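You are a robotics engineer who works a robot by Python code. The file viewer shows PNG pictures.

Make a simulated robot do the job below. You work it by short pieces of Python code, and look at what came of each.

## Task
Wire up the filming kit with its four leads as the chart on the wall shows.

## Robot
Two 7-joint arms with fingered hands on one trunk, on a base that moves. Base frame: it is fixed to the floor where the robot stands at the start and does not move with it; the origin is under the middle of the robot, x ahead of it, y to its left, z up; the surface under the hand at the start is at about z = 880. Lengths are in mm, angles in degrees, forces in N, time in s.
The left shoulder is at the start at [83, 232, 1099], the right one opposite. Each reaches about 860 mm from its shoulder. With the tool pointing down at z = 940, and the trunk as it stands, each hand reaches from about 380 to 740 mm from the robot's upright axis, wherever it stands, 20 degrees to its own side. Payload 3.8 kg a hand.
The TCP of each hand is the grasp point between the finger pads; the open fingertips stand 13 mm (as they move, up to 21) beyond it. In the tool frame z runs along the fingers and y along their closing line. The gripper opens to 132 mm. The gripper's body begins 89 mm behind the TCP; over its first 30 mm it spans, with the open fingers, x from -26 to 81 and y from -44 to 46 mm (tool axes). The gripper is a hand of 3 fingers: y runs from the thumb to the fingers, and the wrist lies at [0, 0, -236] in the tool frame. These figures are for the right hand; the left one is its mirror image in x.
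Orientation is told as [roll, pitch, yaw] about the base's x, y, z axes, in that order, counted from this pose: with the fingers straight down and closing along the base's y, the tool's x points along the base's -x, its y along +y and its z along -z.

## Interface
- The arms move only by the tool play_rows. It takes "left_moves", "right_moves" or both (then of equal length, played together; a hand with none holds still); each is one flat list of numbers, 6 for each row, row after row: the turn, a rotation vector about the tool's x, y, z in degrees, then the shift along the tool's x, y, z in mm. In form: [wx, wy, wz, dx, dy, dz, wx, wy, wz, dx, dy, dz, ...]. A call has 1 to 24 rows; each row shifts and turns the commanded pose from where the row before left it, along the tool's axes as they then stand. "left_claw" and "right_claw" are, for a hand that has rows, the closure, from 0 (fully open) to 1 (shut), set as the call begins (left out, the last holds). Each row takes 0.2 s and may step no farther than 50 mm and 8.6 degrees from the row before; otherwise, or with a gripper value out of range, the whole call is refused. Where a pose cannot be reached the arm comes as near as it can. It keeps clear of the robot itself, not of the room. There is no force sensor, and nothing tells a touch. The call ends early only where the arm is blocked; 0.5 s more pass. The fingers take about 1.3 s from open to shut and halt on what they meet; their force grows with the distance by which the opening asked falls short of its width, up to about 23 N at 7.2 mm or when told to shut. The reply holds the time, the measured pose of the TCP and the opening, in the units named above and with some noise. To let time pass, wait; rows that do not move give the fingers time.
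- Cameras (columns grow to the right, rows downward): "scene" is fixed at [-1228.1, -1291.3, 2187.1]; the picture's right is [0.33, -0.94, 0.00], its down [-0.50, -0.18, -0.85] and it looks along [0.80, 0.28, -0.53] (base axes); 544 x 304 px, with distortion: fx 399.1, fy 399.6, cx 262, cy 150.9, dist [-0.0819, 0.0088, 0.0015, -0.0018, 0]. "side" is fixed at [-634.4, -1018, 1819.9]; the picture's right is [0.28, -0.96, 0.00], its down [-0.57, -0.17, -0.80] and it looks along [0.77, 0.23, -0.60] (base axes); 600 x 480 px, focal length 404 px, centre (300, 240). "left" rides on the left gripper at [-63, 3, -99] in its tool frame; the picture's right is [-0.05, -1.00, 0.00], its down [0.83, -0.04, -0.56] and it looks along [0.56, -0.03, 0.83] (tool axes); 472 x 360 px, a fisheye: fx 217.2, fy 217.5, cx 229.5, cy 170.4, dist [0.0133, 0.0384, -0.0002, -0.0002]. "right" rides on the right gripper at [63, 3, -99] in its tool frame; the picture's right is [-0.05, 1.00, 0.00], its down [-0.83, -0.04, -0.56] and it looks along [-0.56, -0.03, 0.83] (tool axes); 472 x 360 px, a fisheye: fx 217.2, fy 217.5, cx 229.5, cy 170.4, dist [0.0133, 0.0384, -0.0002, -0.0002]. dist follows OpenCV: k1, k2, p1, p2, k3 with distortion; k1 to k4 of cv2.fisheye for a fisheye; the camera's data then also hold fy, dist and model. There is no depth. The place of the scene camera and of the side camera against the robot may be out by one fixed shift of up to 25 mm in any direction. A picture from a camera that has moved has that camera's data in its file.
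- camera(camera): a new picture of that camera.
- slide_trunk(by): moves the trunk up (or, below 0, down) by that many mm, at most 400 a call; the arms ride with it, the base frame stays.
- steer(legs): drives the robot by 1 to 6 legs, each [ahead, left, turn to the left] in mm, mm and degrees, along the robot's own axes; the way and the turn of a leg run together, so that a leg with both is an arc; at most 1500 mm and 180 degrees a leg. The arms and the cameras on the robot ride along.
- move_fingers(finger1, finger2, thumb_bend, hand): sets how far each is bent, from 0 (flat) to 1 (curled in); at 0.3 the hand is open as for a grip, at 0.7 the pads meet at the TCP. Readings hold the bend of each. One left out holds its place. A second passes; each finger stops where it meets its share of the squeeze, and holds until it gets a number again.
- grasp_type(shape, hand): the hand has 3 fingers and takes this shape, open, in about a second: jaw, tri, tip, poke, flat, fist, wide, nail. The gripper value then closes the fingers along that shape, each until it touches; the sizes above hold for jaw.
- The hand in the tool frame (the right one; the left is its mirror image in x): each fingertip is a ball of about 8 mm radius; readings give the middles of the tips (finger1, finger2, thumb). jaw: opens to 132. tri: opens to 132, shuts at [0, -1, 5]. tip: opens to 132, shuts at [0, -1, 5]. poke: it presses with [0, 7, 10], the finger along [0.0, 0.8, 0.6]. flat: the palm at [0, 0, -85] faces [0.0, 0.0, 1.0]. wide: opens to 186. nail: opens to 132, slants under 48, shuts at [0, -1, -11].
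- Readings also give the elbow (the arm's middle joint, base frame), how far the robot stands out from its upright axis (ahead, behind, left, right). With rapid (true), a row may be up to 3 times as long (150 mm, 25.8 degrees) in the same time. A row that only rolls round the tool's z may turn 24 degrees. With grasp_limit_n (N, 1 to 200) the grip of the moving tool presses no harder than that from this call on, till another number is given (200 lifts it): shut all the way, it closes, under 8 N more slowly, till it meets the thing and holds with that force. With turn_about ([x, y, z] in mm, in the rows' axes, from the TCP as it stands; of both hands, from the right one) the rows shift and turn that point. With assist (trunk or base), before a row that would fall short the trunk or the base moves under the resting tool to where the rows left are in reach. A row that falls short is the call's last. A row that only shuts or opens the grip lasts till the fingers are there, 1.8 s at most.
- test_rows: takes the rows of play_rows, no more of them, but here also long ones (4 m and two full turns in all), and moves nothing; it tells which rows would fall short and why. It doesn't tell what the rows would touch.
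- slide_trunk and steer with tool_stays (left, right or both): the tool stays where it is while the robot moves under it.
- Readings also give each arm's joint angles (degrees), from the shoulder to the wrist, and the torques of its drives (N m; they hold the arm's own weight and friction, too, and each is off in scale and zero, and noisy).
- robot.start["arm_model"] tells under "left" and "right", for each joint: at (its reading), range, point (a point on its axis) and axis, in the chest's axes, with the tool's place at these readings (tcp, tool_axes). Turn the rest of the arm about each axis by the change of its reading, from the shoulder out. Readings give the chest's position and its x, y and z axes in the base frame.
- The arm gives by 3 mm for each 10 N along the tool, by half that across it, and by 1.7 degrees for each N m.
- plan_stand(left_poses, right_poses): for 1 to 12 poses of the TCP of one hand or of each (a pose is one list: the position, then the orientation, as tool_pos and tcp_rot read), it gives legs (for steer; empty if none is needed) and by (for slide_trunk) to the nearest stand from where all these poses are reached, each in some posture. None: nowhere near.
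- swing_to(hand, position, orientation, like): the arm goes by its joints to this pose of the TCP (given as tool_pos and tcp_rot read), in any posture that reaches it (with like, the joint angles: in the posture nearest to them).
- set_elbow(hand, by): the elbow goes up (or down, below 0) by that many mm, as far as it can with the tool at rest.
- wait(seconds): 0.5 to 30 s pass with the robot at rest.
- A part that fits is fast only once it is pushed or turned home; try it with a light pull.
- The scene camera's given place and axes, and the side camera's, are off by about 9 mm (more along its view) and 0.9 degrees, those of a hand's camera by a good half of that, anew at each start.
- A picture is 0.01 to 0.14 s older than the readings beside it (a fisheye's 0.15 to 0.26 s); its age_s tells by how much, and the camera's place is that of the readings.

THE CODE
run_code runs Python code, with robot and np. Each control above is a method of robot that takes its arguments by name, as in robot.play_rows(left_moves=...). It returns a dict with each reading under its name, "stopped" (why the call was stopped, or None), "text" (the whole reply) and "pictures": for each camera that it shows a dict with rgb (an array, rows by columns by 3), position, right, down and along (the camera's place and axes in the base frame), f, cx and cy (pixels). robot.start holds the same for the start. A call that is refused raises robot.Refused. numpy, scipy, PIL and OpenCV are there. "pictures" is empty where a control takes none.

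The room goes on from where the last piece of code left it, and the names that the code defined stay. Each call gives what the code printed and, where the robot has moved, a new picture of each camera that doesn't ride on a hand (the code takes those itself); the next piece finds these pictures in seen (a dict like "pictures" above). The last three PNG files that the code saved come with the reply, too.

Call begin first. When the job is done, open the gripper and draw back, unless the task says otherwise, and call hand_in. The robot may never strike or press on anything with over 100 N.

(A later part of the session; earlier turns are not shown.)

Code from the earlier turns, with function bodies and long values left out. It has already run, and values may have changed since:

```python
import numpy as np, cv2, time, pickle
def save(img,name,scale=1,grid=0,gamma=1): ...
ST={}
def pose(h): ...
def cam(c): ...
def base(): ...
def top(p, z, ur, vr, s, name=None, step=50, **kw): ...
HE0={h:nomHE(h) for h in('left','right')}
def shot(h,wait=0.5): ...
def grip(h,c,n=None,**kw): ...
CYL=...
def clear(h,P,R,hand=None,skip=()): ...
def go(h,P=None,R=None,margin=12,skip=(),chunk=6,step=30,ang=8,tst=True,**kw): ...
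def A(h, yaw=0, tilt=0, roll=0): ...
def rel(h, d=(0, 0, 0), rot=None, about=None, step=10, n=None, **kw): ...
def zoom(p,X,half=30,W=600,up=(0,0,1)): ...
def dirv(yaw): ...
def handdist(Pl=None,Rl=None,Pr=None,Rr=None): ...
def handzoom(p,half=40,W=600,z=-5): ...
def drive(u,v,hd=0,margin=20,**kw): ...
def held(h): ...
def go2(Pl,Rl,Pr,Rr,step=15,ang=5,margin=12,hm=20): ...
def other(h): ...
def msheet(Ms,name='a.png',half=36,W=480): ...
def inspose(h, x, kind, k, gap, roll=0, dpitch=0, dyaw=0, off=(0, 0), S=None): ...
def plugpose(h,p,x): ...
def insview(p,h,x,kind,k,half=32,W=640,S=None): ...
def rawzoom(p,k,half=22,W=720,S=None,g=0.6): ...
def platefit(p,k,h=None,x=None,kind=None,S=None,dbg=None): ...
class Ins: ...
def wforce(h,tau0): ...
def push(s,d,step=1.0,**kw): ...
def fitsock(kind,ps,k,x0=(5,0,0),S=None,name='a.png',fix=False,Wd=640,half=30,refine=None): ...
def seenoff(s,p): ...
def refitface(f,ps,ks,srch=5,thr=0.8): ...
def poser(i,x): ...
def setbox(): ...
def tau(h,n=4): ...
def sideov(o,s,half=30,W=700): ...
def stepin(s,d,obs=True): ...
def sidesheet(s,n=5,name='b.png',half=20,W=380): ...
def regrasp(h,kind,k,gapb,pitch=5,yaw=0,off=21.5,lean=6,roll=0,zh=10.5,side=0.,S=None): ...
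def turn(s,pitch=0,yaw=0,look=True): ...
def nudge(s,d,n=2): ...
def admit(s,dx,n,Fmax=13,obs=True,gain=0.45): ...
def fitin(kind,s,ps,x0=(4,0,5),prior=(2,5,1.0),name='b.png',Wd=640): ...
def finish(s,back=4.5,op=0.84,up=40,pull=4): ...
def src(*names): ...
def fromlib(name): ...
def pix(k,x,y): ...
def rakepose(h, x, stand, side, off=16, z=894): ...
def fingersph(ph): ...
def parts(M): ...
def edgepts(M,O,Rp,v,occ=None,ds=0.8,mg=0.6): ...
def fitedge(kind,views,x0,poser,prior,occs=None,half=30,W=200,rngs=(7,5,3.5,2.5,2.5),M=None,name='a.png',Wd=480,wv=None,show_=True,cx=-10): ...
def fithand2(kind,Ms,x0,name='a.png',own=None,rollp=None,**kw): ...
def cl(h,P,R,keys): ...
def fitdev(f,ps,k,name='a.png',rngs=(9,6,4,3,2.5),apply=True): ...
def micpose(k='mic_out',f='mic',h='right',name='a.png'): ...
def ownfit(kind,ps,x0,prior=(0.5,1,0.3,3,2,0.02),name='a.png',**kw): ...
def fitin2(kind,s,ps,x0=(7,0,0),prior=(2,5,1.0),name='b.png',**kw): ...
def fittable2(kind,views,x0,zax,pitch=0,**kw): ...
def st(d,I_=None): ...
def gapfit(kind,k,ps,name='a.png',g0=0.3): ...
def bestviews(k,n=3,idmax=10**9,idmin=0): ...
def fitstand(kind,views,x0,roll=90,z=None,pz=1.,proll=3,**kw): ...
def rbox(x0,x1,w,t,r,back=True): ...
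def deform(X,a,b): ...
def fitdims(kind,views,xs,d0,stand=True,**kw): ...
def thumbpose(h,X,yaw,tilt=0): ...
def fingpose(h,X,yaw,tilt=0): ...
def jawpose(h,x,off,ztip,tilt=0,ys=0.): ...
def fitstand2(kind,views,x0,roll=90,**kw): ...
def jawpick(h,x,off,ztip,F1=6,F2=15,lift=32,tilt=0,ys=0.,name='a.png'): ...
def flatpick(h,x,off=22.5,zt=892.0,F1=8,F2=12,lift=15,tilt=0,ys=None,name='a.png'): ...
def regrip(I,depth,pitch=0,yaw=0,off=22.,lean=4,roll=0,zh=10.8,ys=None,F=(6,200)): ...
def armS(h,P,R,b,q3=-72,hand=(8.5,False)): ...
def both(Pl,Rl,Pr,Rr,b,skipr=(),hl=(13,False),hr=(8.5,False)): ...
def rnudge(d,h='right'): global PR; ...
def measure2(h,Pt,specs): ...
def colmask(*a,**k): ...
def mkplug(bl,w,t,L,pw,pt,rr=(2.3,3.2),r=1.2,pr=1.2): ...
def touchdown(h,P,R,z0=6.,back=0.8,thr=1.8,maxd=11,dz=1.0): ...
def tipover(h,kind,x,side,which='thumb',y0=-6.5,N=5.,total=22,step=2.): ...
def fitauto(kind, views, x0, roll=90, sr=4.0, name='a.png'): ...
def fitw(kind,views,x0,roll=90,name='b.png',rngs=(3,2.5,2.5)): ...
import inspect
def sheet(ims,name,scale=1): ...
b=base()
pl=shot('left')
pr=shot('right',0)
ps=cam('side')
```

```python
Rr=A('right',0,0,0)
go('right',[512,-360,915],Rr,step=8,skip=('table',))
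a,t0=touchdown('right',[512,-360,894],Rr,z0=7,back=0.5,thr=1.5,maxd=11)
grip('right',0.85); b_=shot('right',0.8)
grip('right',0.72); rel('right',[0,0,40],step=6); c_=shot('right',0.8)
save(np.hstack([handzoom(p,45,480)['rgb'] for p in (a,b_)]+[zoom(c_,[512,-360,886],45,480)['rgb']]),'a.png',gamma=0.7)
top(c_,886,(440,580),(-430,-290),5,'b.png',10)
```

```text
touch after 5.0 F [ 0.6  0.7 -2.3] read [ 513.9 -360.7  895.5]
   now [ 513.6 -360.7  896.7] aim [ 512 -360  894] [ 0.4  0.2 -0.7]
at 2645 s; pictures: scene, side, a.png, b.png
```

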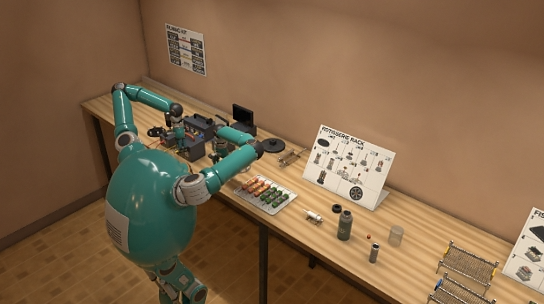

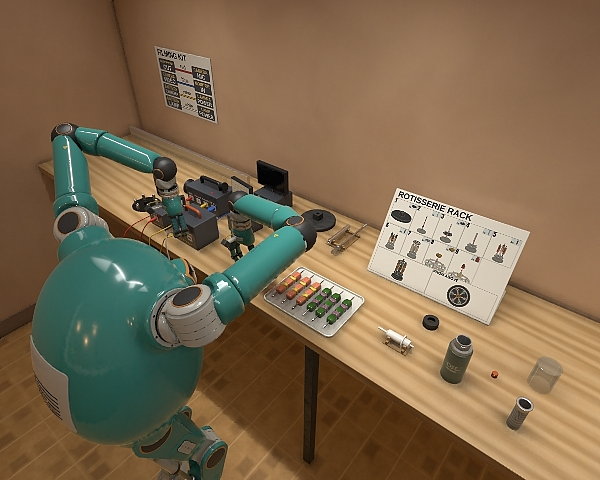

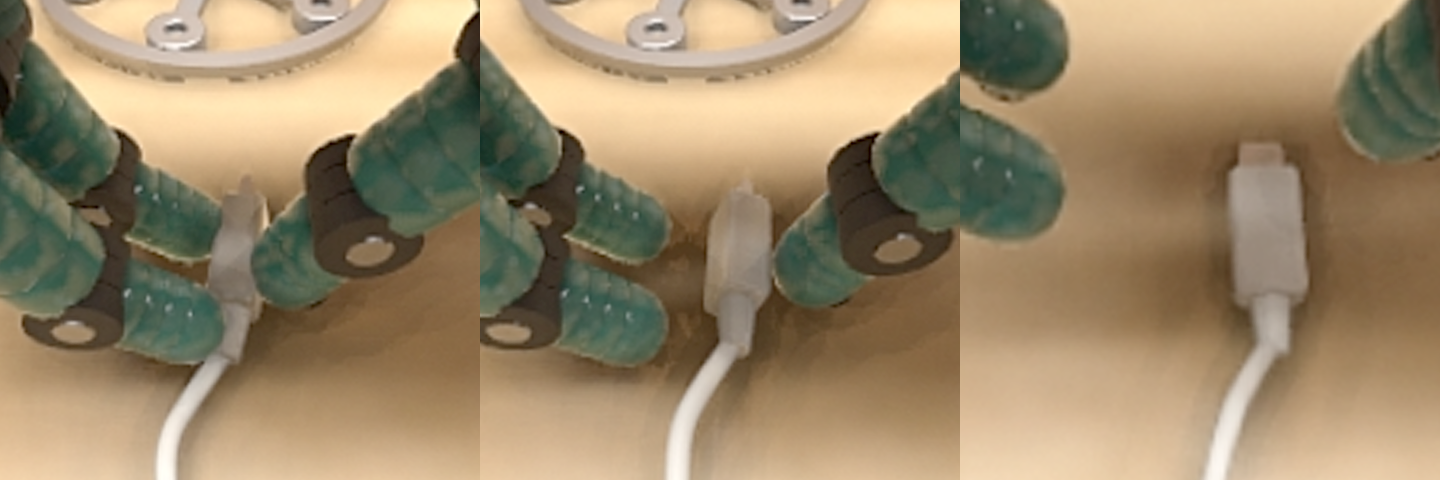

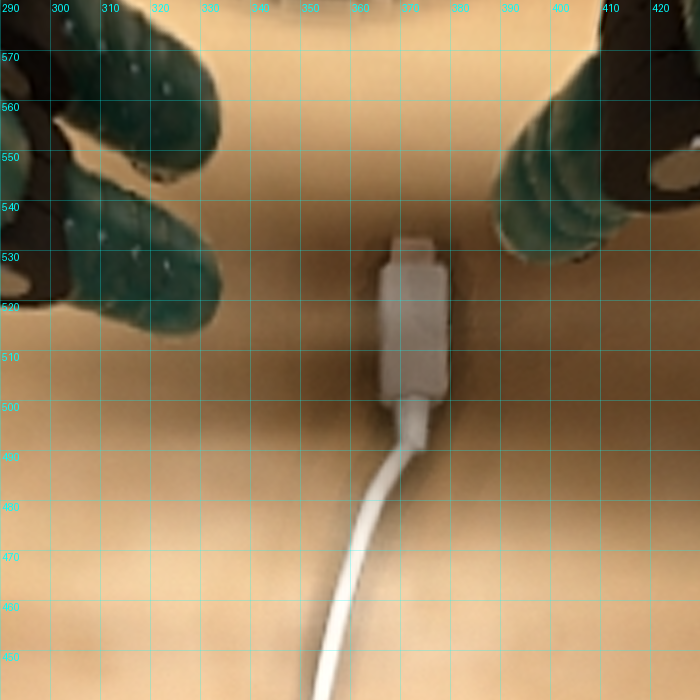

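```python
go('right',[490,-400,1000],A('right',0,0,0),step=12)
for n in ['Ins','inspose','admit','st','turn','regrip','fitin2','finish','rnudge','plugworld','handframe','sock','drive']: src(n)
```

```text
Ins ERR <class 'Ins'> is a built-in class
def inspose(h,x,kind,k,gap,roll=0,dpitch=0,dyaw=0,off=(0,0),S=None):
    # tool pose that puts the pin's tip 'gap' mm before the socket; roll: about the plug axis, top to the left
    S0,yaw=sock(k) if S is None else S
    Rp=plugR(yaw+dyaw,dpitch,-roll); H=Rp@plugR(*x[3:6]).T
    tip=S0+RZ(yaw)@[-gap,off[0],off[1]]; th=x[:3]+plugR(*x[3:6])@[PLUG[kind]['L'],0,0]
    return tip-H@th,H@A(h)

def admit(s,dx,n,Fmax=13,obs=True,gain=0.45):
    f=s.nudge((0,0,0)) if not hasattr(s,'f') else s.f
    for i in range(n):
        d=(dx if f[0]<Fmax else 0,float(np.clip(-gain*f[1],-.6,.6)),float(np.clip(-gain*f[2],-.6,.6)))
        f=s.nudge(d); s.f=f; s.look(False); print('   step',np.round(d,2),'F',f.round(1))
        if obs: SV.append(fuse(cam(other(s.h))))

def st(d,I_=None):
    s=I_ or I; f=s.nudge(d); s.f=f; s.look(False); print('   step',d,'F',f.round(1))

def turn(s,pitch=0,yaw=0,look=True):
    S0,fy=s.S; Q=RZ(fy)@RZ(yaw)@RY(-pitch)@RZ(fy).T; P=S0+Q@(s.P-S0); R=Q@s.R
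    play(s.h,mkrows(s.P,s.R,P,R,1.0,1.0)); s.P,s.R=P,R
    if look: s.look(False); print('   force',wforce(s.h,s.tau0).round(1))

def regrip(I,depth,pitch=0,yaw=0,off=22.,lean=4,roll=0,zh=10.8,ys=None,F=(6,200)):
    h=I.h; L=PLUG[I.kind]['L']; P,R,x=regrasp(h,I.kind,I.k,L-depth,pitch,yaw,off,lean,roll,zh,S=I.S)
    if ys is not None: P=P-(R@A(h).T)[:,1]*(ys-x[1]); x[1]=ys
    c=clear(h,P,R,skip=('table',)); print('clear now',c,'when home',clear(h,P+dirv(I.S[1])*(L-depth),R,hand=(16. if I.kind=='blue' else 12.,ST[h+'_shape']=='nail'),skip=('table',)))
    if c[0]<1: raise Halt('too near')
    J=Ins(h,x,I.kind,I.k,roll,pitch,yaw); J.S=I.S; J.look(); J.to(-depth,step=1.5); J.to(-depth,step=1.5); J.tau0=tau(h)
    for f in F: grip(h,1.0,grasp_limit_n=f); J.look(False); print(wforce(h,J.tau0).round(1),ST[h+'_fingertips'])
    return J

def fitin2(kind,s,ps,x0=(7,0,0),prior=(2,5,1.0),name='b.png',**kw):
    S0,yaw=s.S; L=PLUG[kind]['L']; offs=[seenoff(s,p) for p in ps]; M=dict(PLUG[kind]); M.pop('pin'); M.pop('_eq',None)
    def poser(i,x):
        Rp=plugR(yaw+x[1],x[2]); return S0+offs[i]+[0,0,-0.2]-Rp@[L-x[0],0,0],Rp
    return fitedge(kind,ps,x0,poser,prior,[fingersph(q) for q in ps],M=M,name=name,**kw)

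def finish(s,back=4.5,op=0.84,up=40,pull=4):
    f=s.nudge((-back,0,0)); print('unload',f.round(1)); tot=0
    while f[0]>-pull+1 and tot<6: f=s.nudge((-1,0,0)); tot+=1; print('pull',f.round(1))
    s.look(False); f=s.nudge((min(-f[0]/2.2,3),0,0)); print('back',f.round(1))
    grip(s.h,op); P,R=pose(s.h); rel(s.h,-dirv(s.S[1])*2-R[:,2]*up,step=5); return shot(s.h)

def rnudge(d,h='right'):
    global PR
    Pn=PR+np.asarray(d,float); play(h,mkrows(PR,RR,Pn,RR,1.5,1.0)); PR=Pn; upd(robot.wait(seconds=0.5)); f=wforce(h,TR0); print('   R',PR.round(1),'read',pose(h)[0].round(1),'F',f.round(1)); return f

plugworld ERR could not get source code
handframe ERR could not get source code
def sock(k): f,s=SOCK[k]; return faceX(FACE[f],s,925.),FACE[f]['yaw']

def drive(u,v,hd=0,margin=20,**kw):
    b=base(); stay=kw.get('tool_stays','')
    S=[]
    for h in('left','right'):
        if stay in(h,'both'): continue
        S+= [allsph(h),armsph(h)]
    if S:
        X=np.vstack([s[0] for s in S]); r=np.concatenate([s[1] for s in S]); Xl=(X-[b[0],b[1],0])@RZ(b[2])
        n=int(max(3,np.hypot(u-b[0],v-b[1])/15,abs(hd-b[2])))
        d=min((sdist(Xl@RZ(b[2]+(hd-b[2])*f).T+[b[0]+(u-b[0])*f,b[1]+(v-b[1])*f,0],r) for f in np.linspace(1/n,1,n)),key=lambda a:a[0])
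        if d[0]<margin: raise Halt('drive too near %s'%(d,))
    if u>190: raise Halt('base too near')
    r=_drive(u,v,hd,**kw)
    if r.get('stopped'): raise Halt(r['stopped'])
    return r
at 2647 s; pictures: scene, side
```

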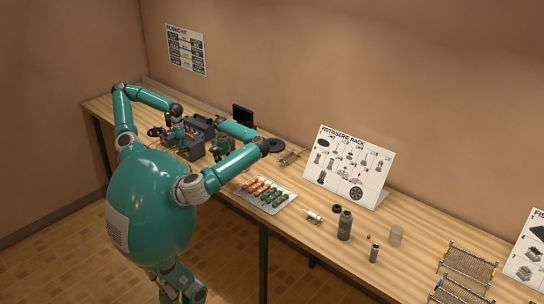

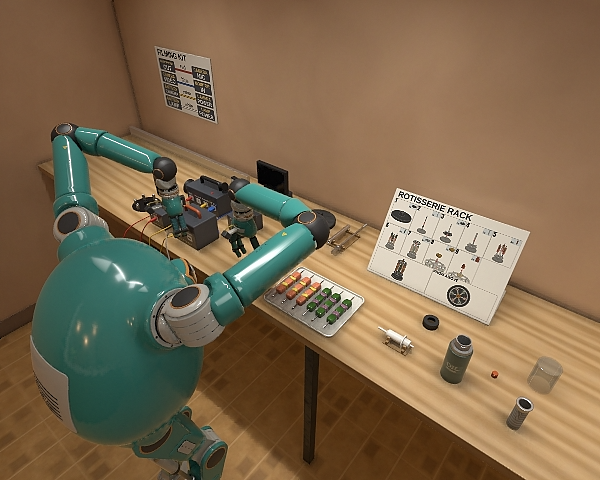

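```python
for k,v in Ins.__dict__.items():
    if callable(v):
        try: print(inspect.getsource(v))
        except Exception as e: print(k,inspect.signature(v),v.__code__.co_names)
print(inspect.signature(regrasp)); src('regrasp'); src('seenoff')
def m2poses(h,Pt,oy,ty,tt,dist):
    o=other(h); s=1 if h=='right' else -1
    Pt=np.asarray(Pt,float); Rt=A(h,s*ty,tt); Ro=A(o,-s*oy,32)
    C=Pt-dirv(-s*oy)*dist+[0,0,8]; Po=C-Ro@HE0[o][1]
    return (Po,Ro,Pt,Rt) if h=='right' else (Pt,Rt,Po,Ro)
for Pt in ([430,-230,1080],[450,-260,1080],[470,-280,1100]):
    for sp in ((70,25,8,190),(85,55,12,190)):
        a=m2poses('left',Pt,*sp); print(Pt,a[2].round(),both(*a,base(),hr=(25,False)),handdist(*a))
```

```text
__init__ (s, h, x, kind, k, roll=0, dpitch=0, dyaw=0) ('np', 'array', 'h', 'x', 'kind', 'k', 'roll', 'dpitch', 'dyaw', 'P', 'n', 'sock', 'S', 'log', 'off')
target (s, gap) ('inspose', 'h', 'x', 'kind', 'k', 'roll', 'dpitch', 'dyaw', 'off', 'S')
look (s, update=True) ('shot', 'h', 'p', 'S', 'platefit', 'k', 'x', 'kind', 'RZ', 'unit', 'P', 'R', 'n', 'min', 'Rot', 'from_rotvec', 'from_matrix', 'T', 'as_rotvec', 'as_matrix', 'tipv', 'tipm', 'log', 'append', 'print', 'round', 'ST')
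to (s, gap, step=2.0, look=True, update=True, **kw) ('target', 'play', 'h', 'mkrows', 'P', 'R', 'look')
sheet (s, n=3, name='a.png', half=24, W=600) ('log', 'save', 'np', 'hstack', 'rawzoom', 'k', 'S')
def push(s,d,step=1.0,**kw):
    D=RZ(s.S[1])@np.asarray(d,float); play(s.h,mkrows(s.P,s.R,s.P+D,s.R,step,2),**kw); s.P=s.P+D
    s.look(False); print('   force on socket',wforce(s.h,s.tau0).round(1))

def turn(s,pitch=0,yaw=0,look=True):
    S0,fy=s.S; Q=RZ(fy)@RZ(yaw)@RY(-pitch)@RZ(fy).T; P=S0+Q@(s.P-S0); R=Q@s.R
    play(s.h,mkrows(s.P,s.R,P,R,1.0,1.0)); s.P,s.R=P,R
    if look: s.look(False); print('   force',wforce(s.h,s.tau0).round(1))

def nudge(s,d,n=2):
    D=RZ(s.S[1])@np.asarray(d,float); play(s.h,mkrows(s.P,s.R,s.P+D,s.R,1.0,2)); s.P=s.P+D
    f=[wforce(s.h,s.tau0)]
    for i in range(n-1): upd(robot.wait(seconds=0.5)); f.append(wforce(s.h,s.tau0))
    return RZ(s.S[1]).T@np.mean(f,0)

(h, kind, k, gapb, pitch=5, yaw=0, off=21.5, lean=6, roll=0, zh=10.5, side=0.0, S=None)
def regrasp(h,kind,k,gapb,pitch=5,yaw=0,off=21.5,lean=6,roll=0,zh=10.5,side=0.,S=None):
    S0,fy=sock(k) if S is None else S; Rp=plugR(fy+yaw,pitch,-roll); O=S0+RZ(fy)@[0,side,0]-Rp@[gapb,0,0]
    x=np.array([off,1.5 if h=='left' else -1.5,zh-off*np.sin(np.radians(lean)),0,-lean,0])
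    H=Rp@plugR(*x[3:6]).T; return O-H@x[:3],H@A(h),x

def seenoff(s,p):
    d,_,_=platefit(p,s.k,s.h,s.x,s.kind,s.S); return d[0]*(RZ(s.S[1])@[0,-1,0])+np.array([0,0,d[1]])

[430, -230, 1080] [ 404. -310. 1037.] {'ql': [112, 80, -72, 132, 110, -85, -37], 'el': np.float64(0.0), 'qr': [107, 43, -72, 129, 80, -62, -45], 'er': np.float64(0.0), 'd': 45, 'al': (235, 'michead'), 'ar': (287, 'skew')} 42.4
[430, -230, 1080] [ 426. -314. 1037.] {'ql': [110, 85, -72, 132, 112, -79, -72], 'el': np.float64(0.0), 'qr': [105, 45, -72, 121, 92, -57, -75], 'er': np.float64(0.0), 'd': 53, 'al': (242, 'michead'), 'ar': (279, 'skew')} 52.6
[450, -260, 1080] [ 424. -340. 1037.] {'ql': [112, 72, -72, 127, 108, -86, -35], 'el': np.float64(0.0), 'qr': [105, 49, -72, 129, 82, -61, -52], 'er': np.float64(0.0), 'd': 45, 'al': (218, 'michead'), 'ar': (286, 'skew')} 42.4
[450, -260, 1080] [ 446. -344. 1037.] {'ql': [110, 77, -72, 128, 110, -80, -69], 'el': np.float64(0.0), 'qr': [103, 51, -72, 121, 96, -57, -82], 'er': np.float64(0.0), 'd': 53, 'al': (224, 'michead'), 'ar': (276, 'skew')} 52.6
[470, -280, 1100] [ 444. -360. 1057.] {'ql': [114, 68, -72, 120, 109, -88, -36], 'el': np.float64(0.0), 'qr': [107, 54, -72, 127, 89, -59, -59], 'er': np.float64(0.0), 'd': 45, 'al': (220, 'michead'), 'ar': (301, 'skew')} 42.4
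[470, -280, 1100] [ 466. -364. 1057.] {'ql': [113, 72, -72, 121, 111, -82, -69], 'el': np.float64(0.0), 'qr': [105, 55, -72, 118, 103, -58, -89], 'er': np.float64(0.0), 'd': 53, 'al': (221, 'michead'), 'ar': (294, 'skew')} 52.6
at 2647 s; pictures: none, as the robot has not moved
```

```python
go('right',[440,-420,1040],A('right',40,20,0),step=15,ang=6)
MA=measure2('left',[430,-230,1070],((70,25,8,190),(85,55,12,190)))
msheet([MA],'b.png')
xA=fithand2('wa',MA,np.array([22,1.5,8.5,-2,0,0.]),own=[MA[-1][1]]); print(xA)
```

```text
42.4 6.8 36.5
43.6 6.8 36.5
left [21.01  1.54  8.04 -2.54 -1.9  -4.8 ] view offs [-0.01 -0.12 -0.13  0.38] tip [30.    1.14  7.74]
[21.00885805  1.54272827  8.04278952 -2.5446522  -1.90418581 -4.79928349 -0.00712505 -0.11687074 -0.13371583  0.38463804]
at 2655 s; pictures: scene, side, b.png, a.png
```

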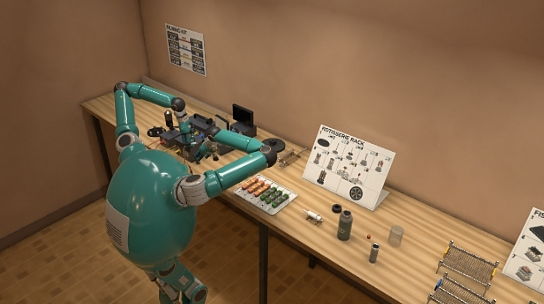

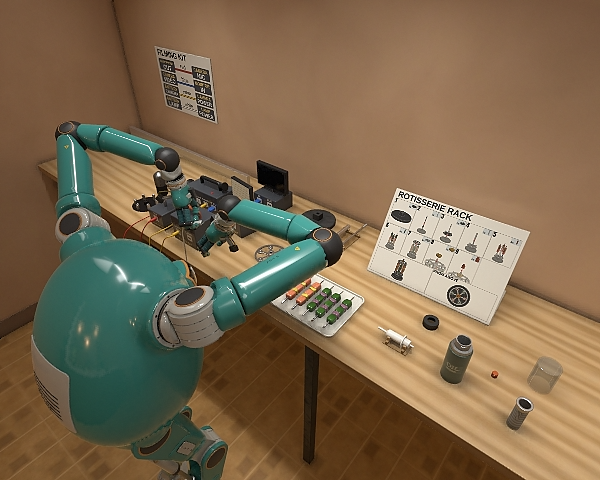

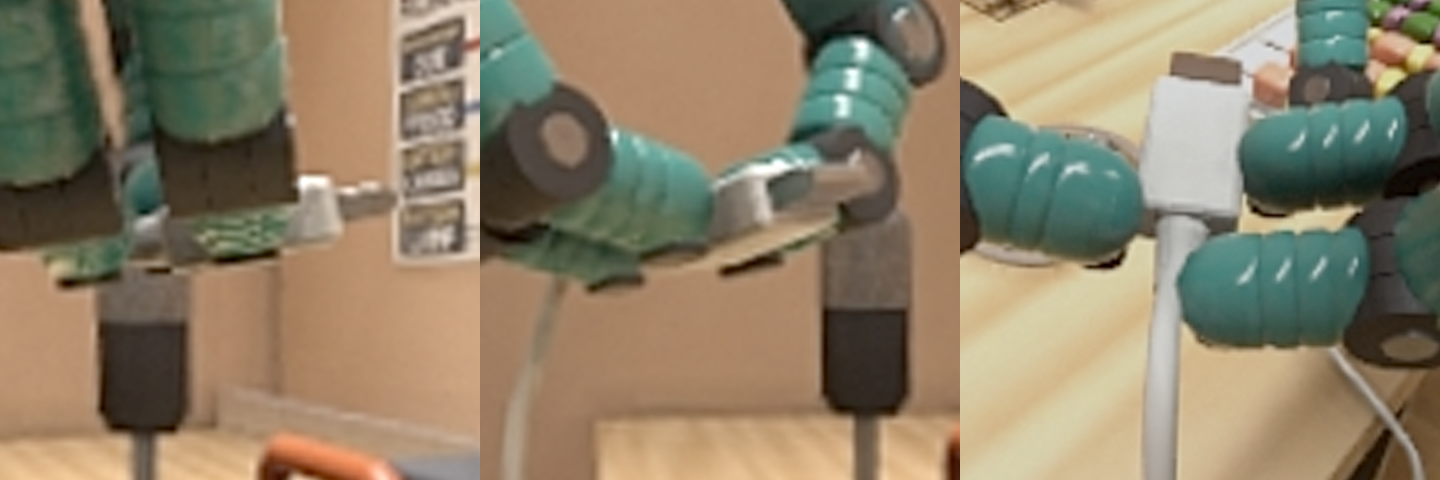

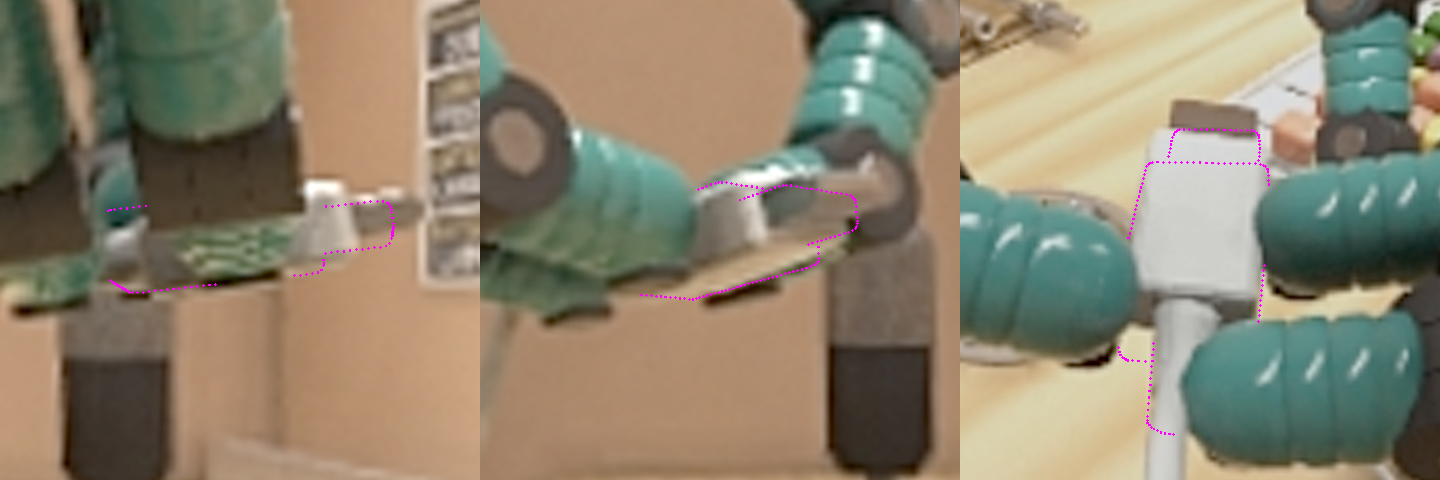

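```python
xA=fithand2('wa',MA,np.array([25.5,1.2,9.8,-2.5,-1,0.]),own=[MA[-1][1]]); print(xA.round(2))
xA=fithand2('wa',MA,xA[:6],own=[MA[-1][1]]); print(xA.round(2))
```

```text
left [25.38  1.92  9.15 -2.54  2.13  0.42] view offs [ 0.19 -0.11 -0.11  0.18] tip [34.37  1.52  9.49]
[25.38  1.92  9.15 -2.54  2.13  0.42  0.19 -0.11 -0.11  0.18]
left [25.31  1.96  9.17 -2.33  2.07  0.32] view offs [ 0.19 -0.14 -0.11  0.16] tip [34.3   1.6   9.49]
[25.31  1.96  9.17 -2.33  2.07  0.32  0.19 -0.14 -0.11  0.16]
at 2655 s; pictures: a.png
```

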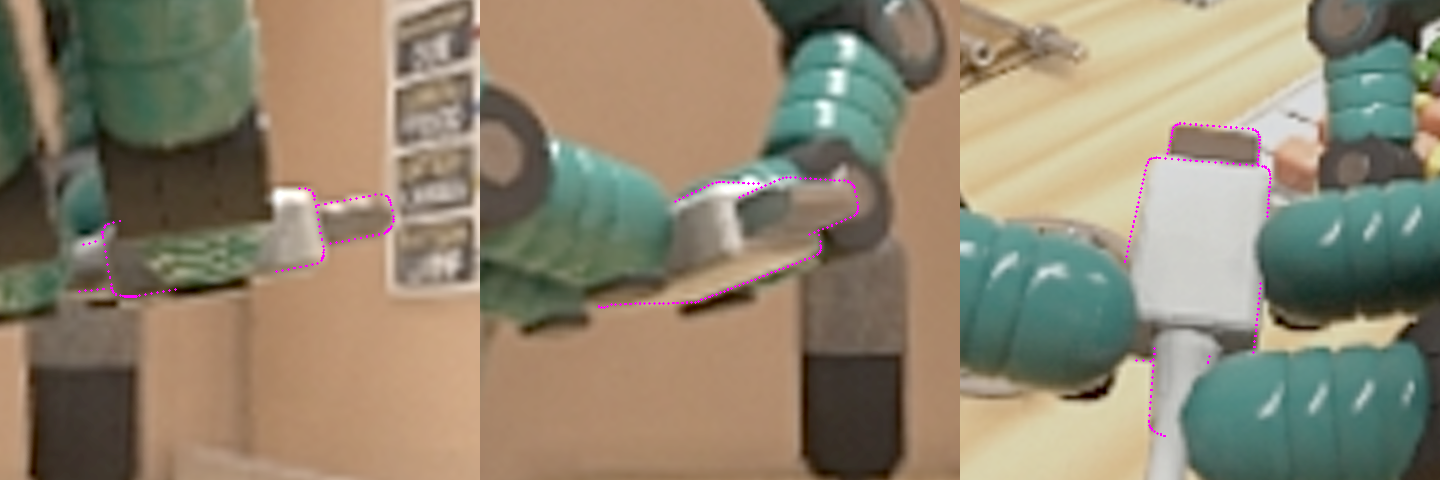

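```python
xA=xA[:6]
for gap in (30,5,-3,-9):
    P,R=inspose('left',xA,'wa','bat_lamp',gap); print(gap,P.round(1),clear('left',P,R,hand=(16.,True)))
P,R=inspose('left',xA,'wa','bat_lamp',0)
for b_ in (base(),np.array([20,-380,0.]),np.array([0,-330,0.]),np.array([40,-300,0.])):
    print(b_,both(P,R,[440,-330,1000],A('right',70,20),b_))
print(ST['left_joint angles'], [ (j['range']) for j in robot.start['arm_model']['left']['joints']] if 'joints' in robot.start['arm_model']['left'] else robot.start['arm_model']['left'].keys())
```

```text
30 [422.8 -95.5 916.8] (21.8, 'yplug3', [0, -45, -28])
5 [447.8 -95.5 916.8] (13.2, 'bat', [12, 36, -76])
-3 [455.8 -95.5 916.8] (5.3, 'bat', [12, 36, -76])
-9 [461.8 -95.4 916.8] (-0.4, 'bat', [12, 36, -76])
[  84.63880661 -402.09346229   -0.3       ] {'ql': [80, 89, -72, 124, 94, -78, -34], 'el': np.float64(0.0), 'qr': [105, 39, -72, 118, 87, -72, -57], 'er': np.float64(0.0), 'd': 158, 'al': (99, 'bath'), 'ar': (260, 'skew')}
[  20. -380.    0.] {'ql': [83, 78, -72, 110, 94, -82, -37], 'el': np.float64(0.0), 'qr': [103, 43, -72, 109, 91, -71, -71], 'er': np.float64(0.0), 'd': 158, 'al': (99, 'bath'), 'ar': (264, 'skew')}
[   0. -330.    0.] {'ql': [86, 69, -72, 106, 93, -84, -32], 'el': np.float64(0.0), 'qr': [101, 51, -72, 110, 93, -70, -78], 'er': np.float64(0.0), 'd': 158, 'al': (99, 'bath'), 'ar': (267, 'skew')}
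[  40. -300.    0.] {'ql': [86, 69, -72, 115, 92, -84, -22], 'el': np.float64(0.0), 'qr': [100, 58, -72, 121, 93, -69, -74], 'er': np.float64(0.0), 'd': 158, 'al': (99, 'bath'), 'ar': (268, 'skew')}
[135.3, 85.4, -101.9, 133.8, 114.5, -68.2, -75.1] dict_keys(['at', 'range', 'point', 'axis', 'slides', 'tcp', 'tool_axes'])
at 2655 s; pictures: none, as the robot has not moved
```

```python
print(robot.start['arm_model']['left']['range'])
go('right',[440,-420,1060],A('right',50,20,0),step=15,ang=6)
go('left',[430,-200,1040],A('left',-10,0,0),step=15,ang=6)
drive(40,-350,0)
print(base(),pose('left')[0].round(),pose('right')[0].round())
P,R=inspose('left',xA,'wa','bat_lamp',45)
print(go('left',P+[0,-5,25],R,step=12,ang=5))
P,R=inspose('left',xA,'wa','bat_lamp',30)
print(go('left',P,R,step=8,ang=5))
I=Ins('left',xA,'wa','bat_lamp'); I.look()
pr=shot('right',0)
sheet([I.p['rgb'],pr['rgb']],'b.png',1.6); I.sheet(1)
```

```text
[[-66.0, 170.0], [-23.0, 147.0], [-147.0, 147.0], [2.0, 144.0], [-164.0, 164.0], [-115.0, 115.0], [-172.0, 172.0]]
[  37.48093527 -350.62827823    0.2       ] [ 387. -145. 1041.] [ 396. -368. 1061.]
(48.2, 'yplug3', [0, -33, -16])
(23.9, 'yplug3', [0, -41, -28])
tip(depth,left,up): est [-30.34   0.86  -2.65] seen [-30.34   0.86  -2.65] read [-29.93   1.73  -1.98] plate [-0.85  0.97] rms 8 vis 1.00 open 6.8
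at 2668 s; pictures: scene, side, b.png, a.png
```

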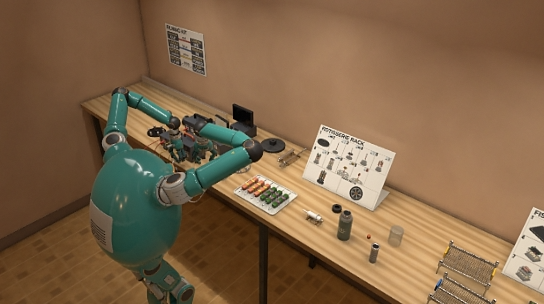

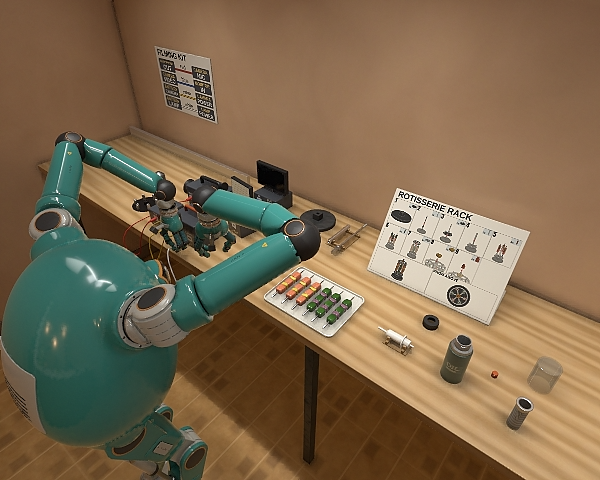

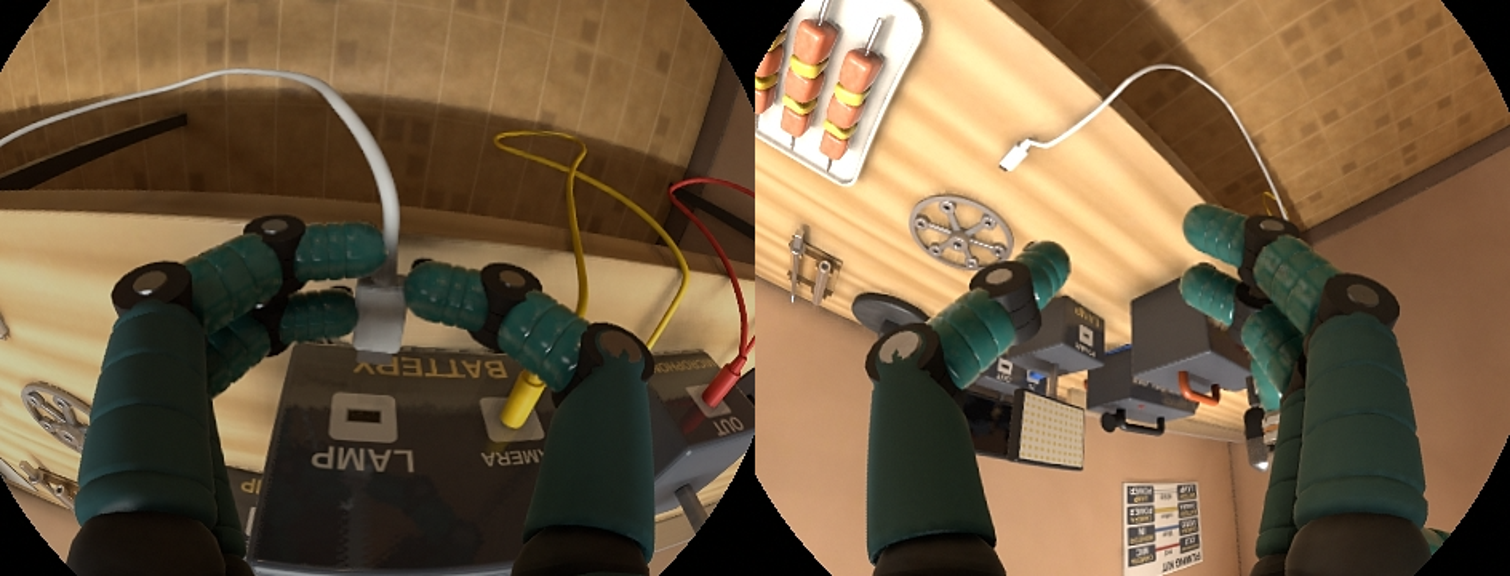

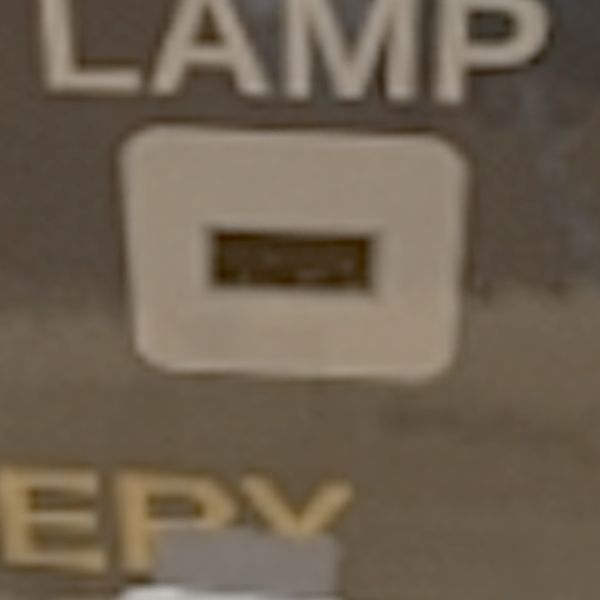

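```python
I.to(18); I.to(10); I.to(5); 
xA2=ownfit('wa',[I.p],xA,name='b.png')
I.to(2); I.to(2); I.tau0=tau('left'); I.sheet(3)
```

```text
tip(depth,left,up): est [-18.88   0.65  -0.92] seen [-19.05   0.73  -1.02] read [-18.84   1.01  -0.74] plate [-0.26  0.45] rms 7 vis 0.97 open 6.8
tip(depth,left,up): est [-10.25  -0.56  -0.1 ] seen [-10.55  -0.64   0.06] read [-10.65  -0.04   0.02] plate [-0.62 -0.13] rms 6 vis 0.83 open 6.8
tip(depth,left,up): est [-4.87 -0.07  0.31] seen [-5.18 -0.1   0.58] read [-5.18  0.17  0.6 ] plate [-0.27  0.02] rms 5 vis 0.68 open 6.8
own [25.39  1.72  9.27 -2.54  1.    0.33] tip [34.38  1.33  9.42] was [34.3   1.6   9.49]
tip(depth,left,up): est [-1.9  -0.11  0.17] seen [-2.14 -0.13  0.37] read [-2.01 -0.33  0.48] plate [0.22 0.24] rms 6 vis 0.61 open 6.8
tip(depth,left,up): est [-1.92 -0.13  0.13] seen [-2.19 -0.16  0.36] read [-2.   -0.33  0.53] plate [0.19 0.36] rms 6 vis 0.61 open 6.8
at 2677 s; pictures: scene, side, b.png, a.png
```

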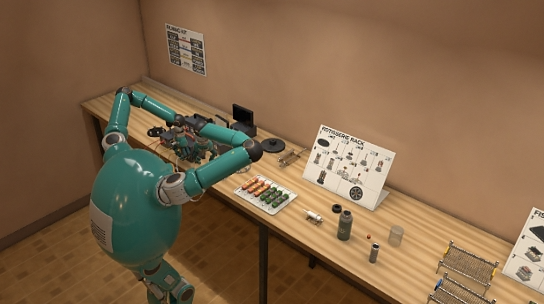

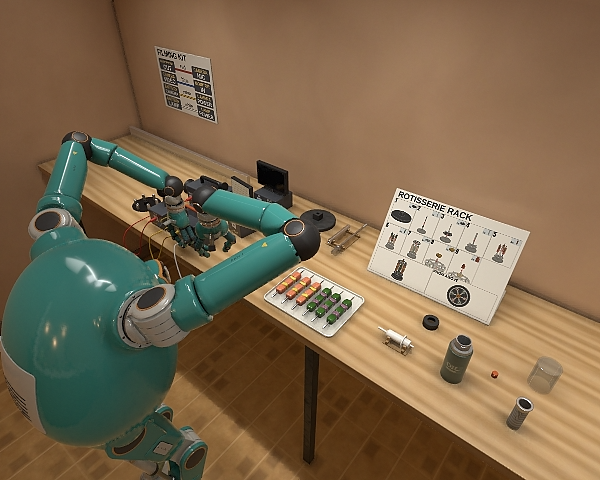

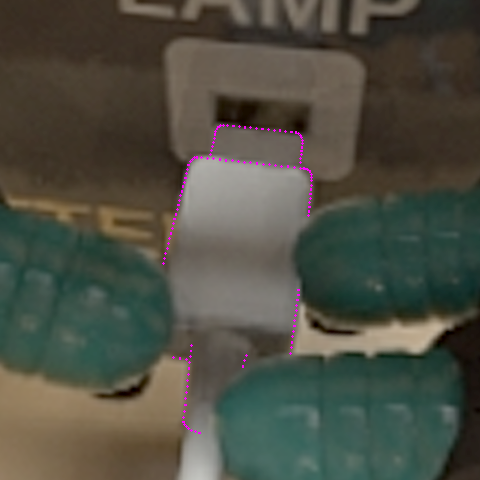

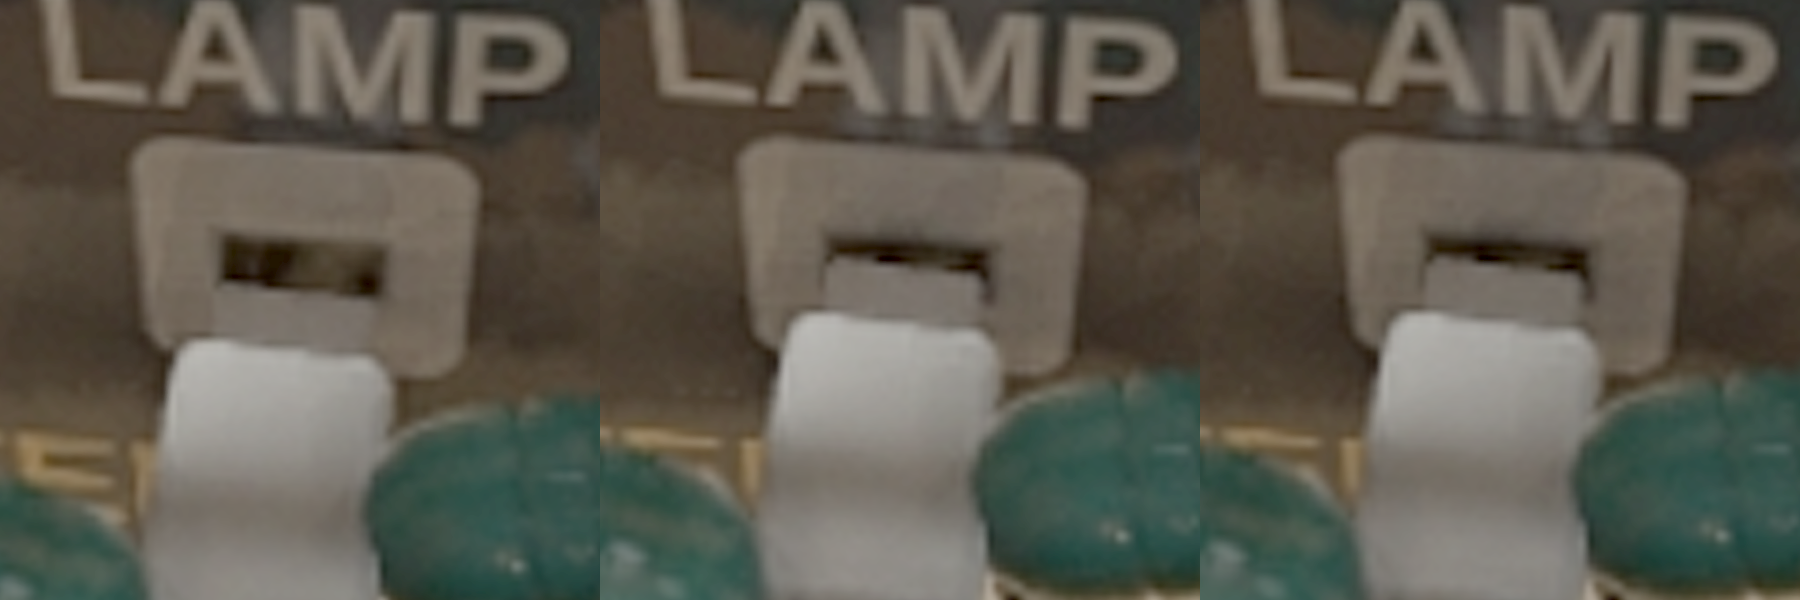

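```python
st((1,-0.3,0),I)
for i in range(5):
    st((1,0,0),I)
    if I.f[0]>4: break
I.sheet(3)
```

```text
tip(depth,left,up): est [-0.92 -0.43  0.13] seen [-0.86 -0.24  0.16] read [-0.95  0.93  0.19] plate [-1.18 -0.05] rms 7 vis 0.58 open 6.8
   step (1, -0.3, 0) F [-0.3 -0.1  0.2]
tip(depth,left,up): est [ 0.08 -0.43  0.13] seen [-0.86 -0.22  0.2 ] read [-0.93  1.    0.25] plate [-1.23 -0.02] rms 7 vis 0.58 open 6.8
   step (1, 0, 0) F [-0.  -0.1 -0.3]
tip(depth,left,up): est [ 1.08 -0.43  0.13] seen [-0.02 -0.28  0.59] read [ 0.81 -0.04  1.45] plate [-0.15  1.68] rms 6 vis 0.52 open 6.7
   step (1, 0, 0) F [ 0.5 -0.1  0.2]
tip(depth,left,up): est [ 2.08 -0.43  0.13] seen [ 1.12 -0.29  0.63] read [1.63 0.29 1.21] plate [-0.52  1.09] rms 7 vis 0.50 open 6.7
   step (1, 0, 0) F [ 2.3 -0.1 -0.1]
tip(depth,left,up): est [ 3.08 -0.43  0.13] seen [ 1.24 -0.35  0.92] read [ 1.38 -0.26  1.07] plate [-0.07  0.29] rms 7 vis 0.52 open 6.7
   step (1, 0, 0) F [ 2.9 -0.   0. ]
tip(depth,left,up): est [ 4.08 -0.43  0.13] seen [ 2.3  -0.21  0.16] read [ 2.57 -0.33  0.41] plate [0.15 0.53] rms 7 vis 0.51 open 6.7
   step (1, 0, 0) F [ 3.4  0.  -0.1]
at 2686 s; pictures: scene, side, a.png
```

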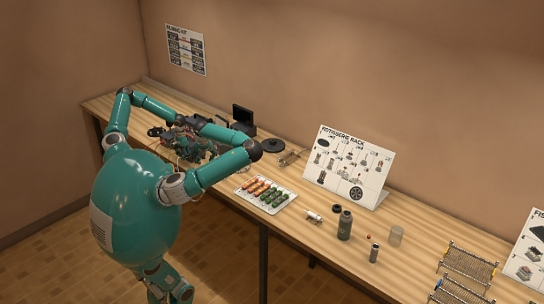

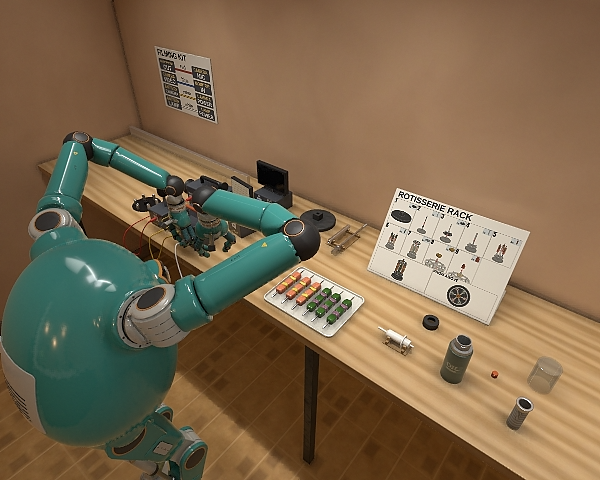

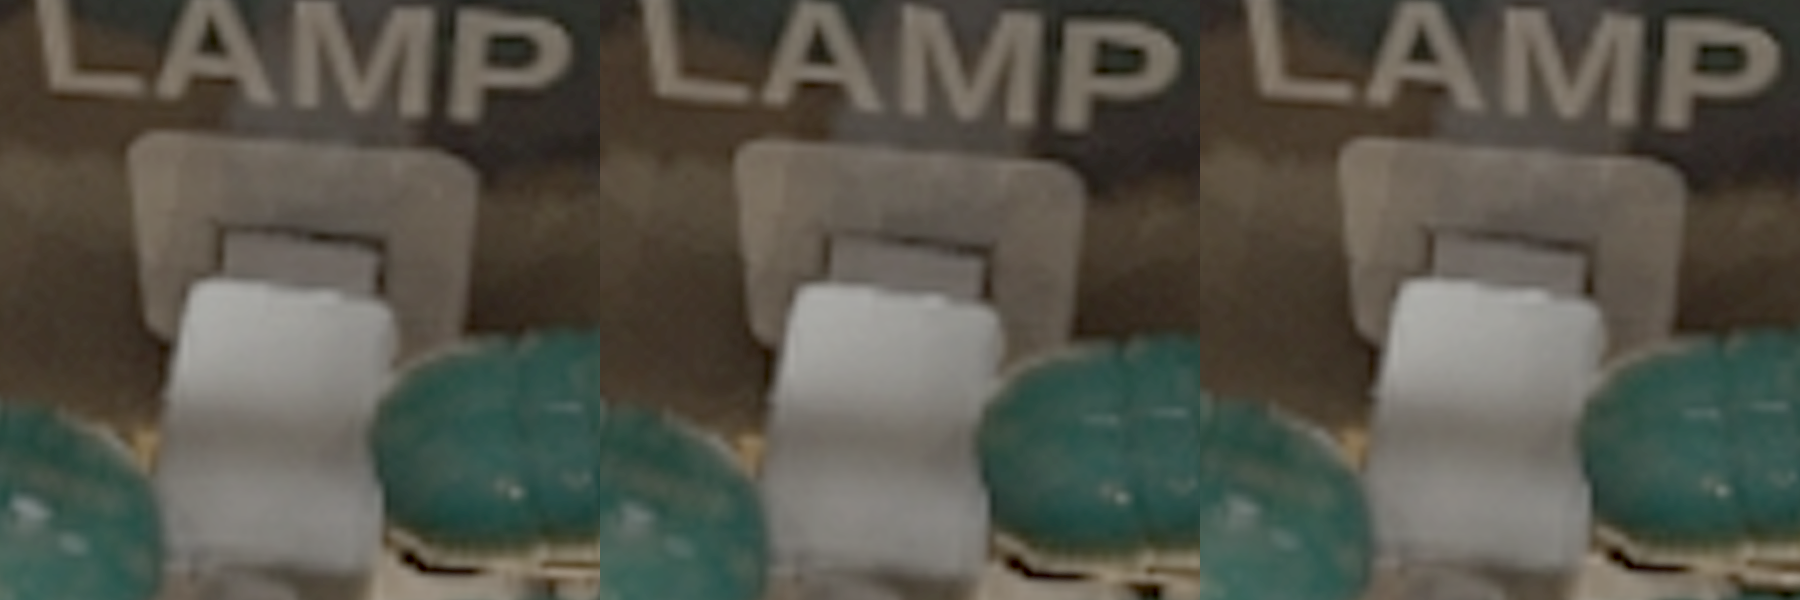

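```python
for i in range(4):
    st((1,0,0),I)
    if I.f[0]>6: break
I.sheet(3)
print(fitin2('wa',I,[I.p],x0=(4,0,0)))
```

```text
tip(depth,left,up): est [ 5.08 -0.43  0.13] seen [ 3.01  0.1  -0.1 ] read [3.11 1.01 0.09] plate [-0.91  0.29] rms 8 vis 0.49 open 6.7
   step (1, 0, 0) F [ 3.9  0.  -0.5]
tip(depth,left,up): est [ 6.08 -0.43  0.13] seen [ 3.18  0.47 -0.09] read [3.25 1.37 0.06] plate [-0.89  0.22] rms 8 vis 0.48 open 6.7
   step (1, 0, 0) F [5.2 0.6 0.2]
tip(depth,left,up): est [ 7.08 -0.43  0.13] seen [ 3.43  0.58 -0.08] read [3.69 0.09 0.12] plate [0.52 0.46] rms 8 vis 0.49 open 6.6
   step (1, 0, 0) F [7.7 0.8 0.5]
[ 3.06029391 -0.40588655  0.38404126]
at 2690 s; pictures: scene, side, a.png, b.png
```

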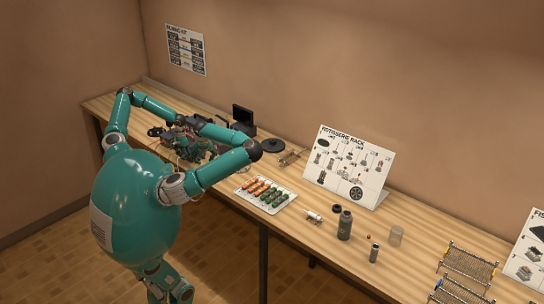

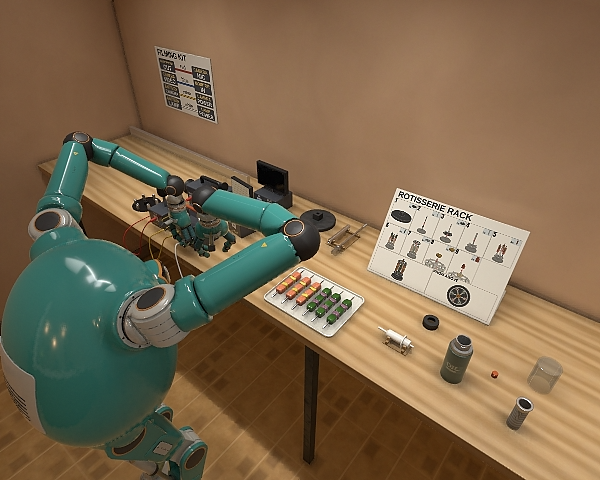

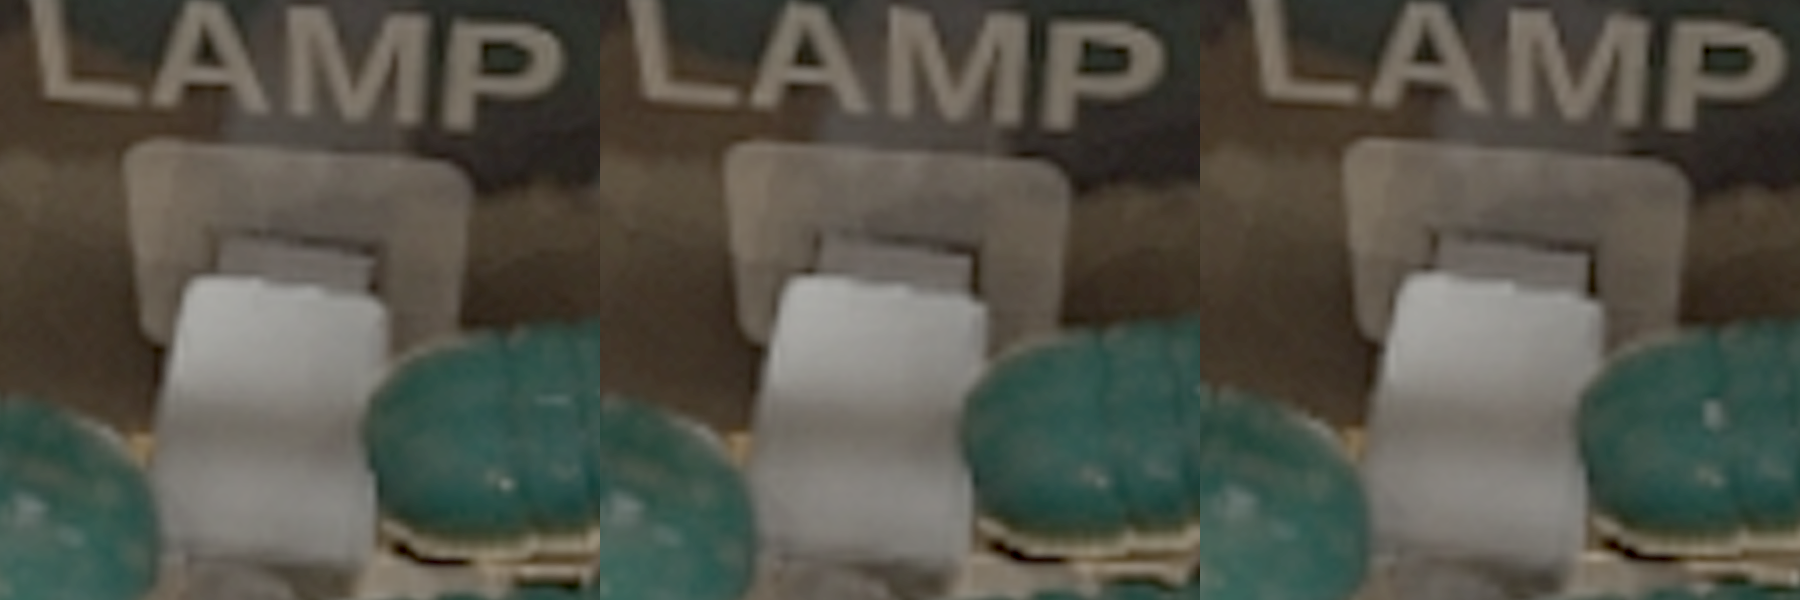

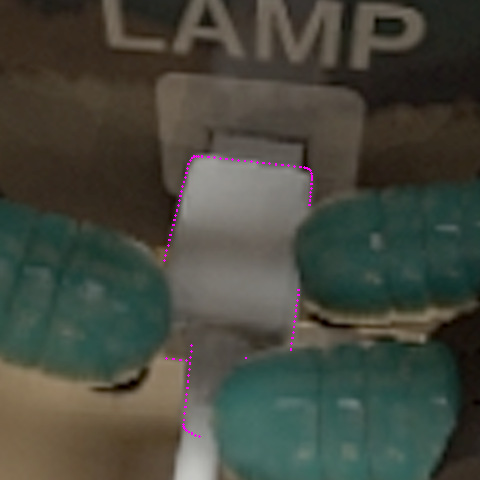

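```python
st((-2.2,0,0),I); st((-1,0,0),I)
if I.f[0]>1.5: st((-0.8,0,0),I)
grip('left',0.86); I.look(False); print(ST['left_fingertips'])
xi=fitin2('wa',I,[I.p],x0=(3,0,0)); print(xi); I.sheet(3)
```

```text
tip(depth,left,up): est [ 4.88 -0.43  0.13] seen [3.19 0.42 0.01] read [ 3.45 -0.07  0.21] plate [0.52 0.47] rms 8 vis 0.49 open 6.6
   step (-2.2, 0, 0) F [ 4.4  0.2 -0.3]
tip(depth,left,up): est [ 3.88 -0.43  0.13] seen [3.06 0.7  0.12] read [3.35 0.21 0.35] plate [0.53 0.52] rms 8 vis 0.49 open 6.6
   step (-1, 0, 0) F [ 3.   0.9 -0.3]
tip(depth,left,up): est [ 3.08 -0.43  0.13] seen [3.16 0.64 0.02] read [3.92 0.69 0.76] plate [0.03 1.53] rms 7 vis 0.45 open 6.6
   step (-0.8, 0, 0) F [1.2 0.4 0. ]
tip(depth,left,up): est [ 3.08 -0.43  0.13] seen [ 3.18  0.67 -0.16] read [4.07 0.84 0.71] plate [-0.08  1.79] rms 9 vis 0.51 open 18.4
[[-12.3, 18.2, -11.0], [12.4, 17.9, -11.0], [-0.5, -19.1, -12.1]]
[ 3.28082545 -1.34460292  0.0014106 ]
at 2696 s; pictures: scene, side, b.png, a.png
```

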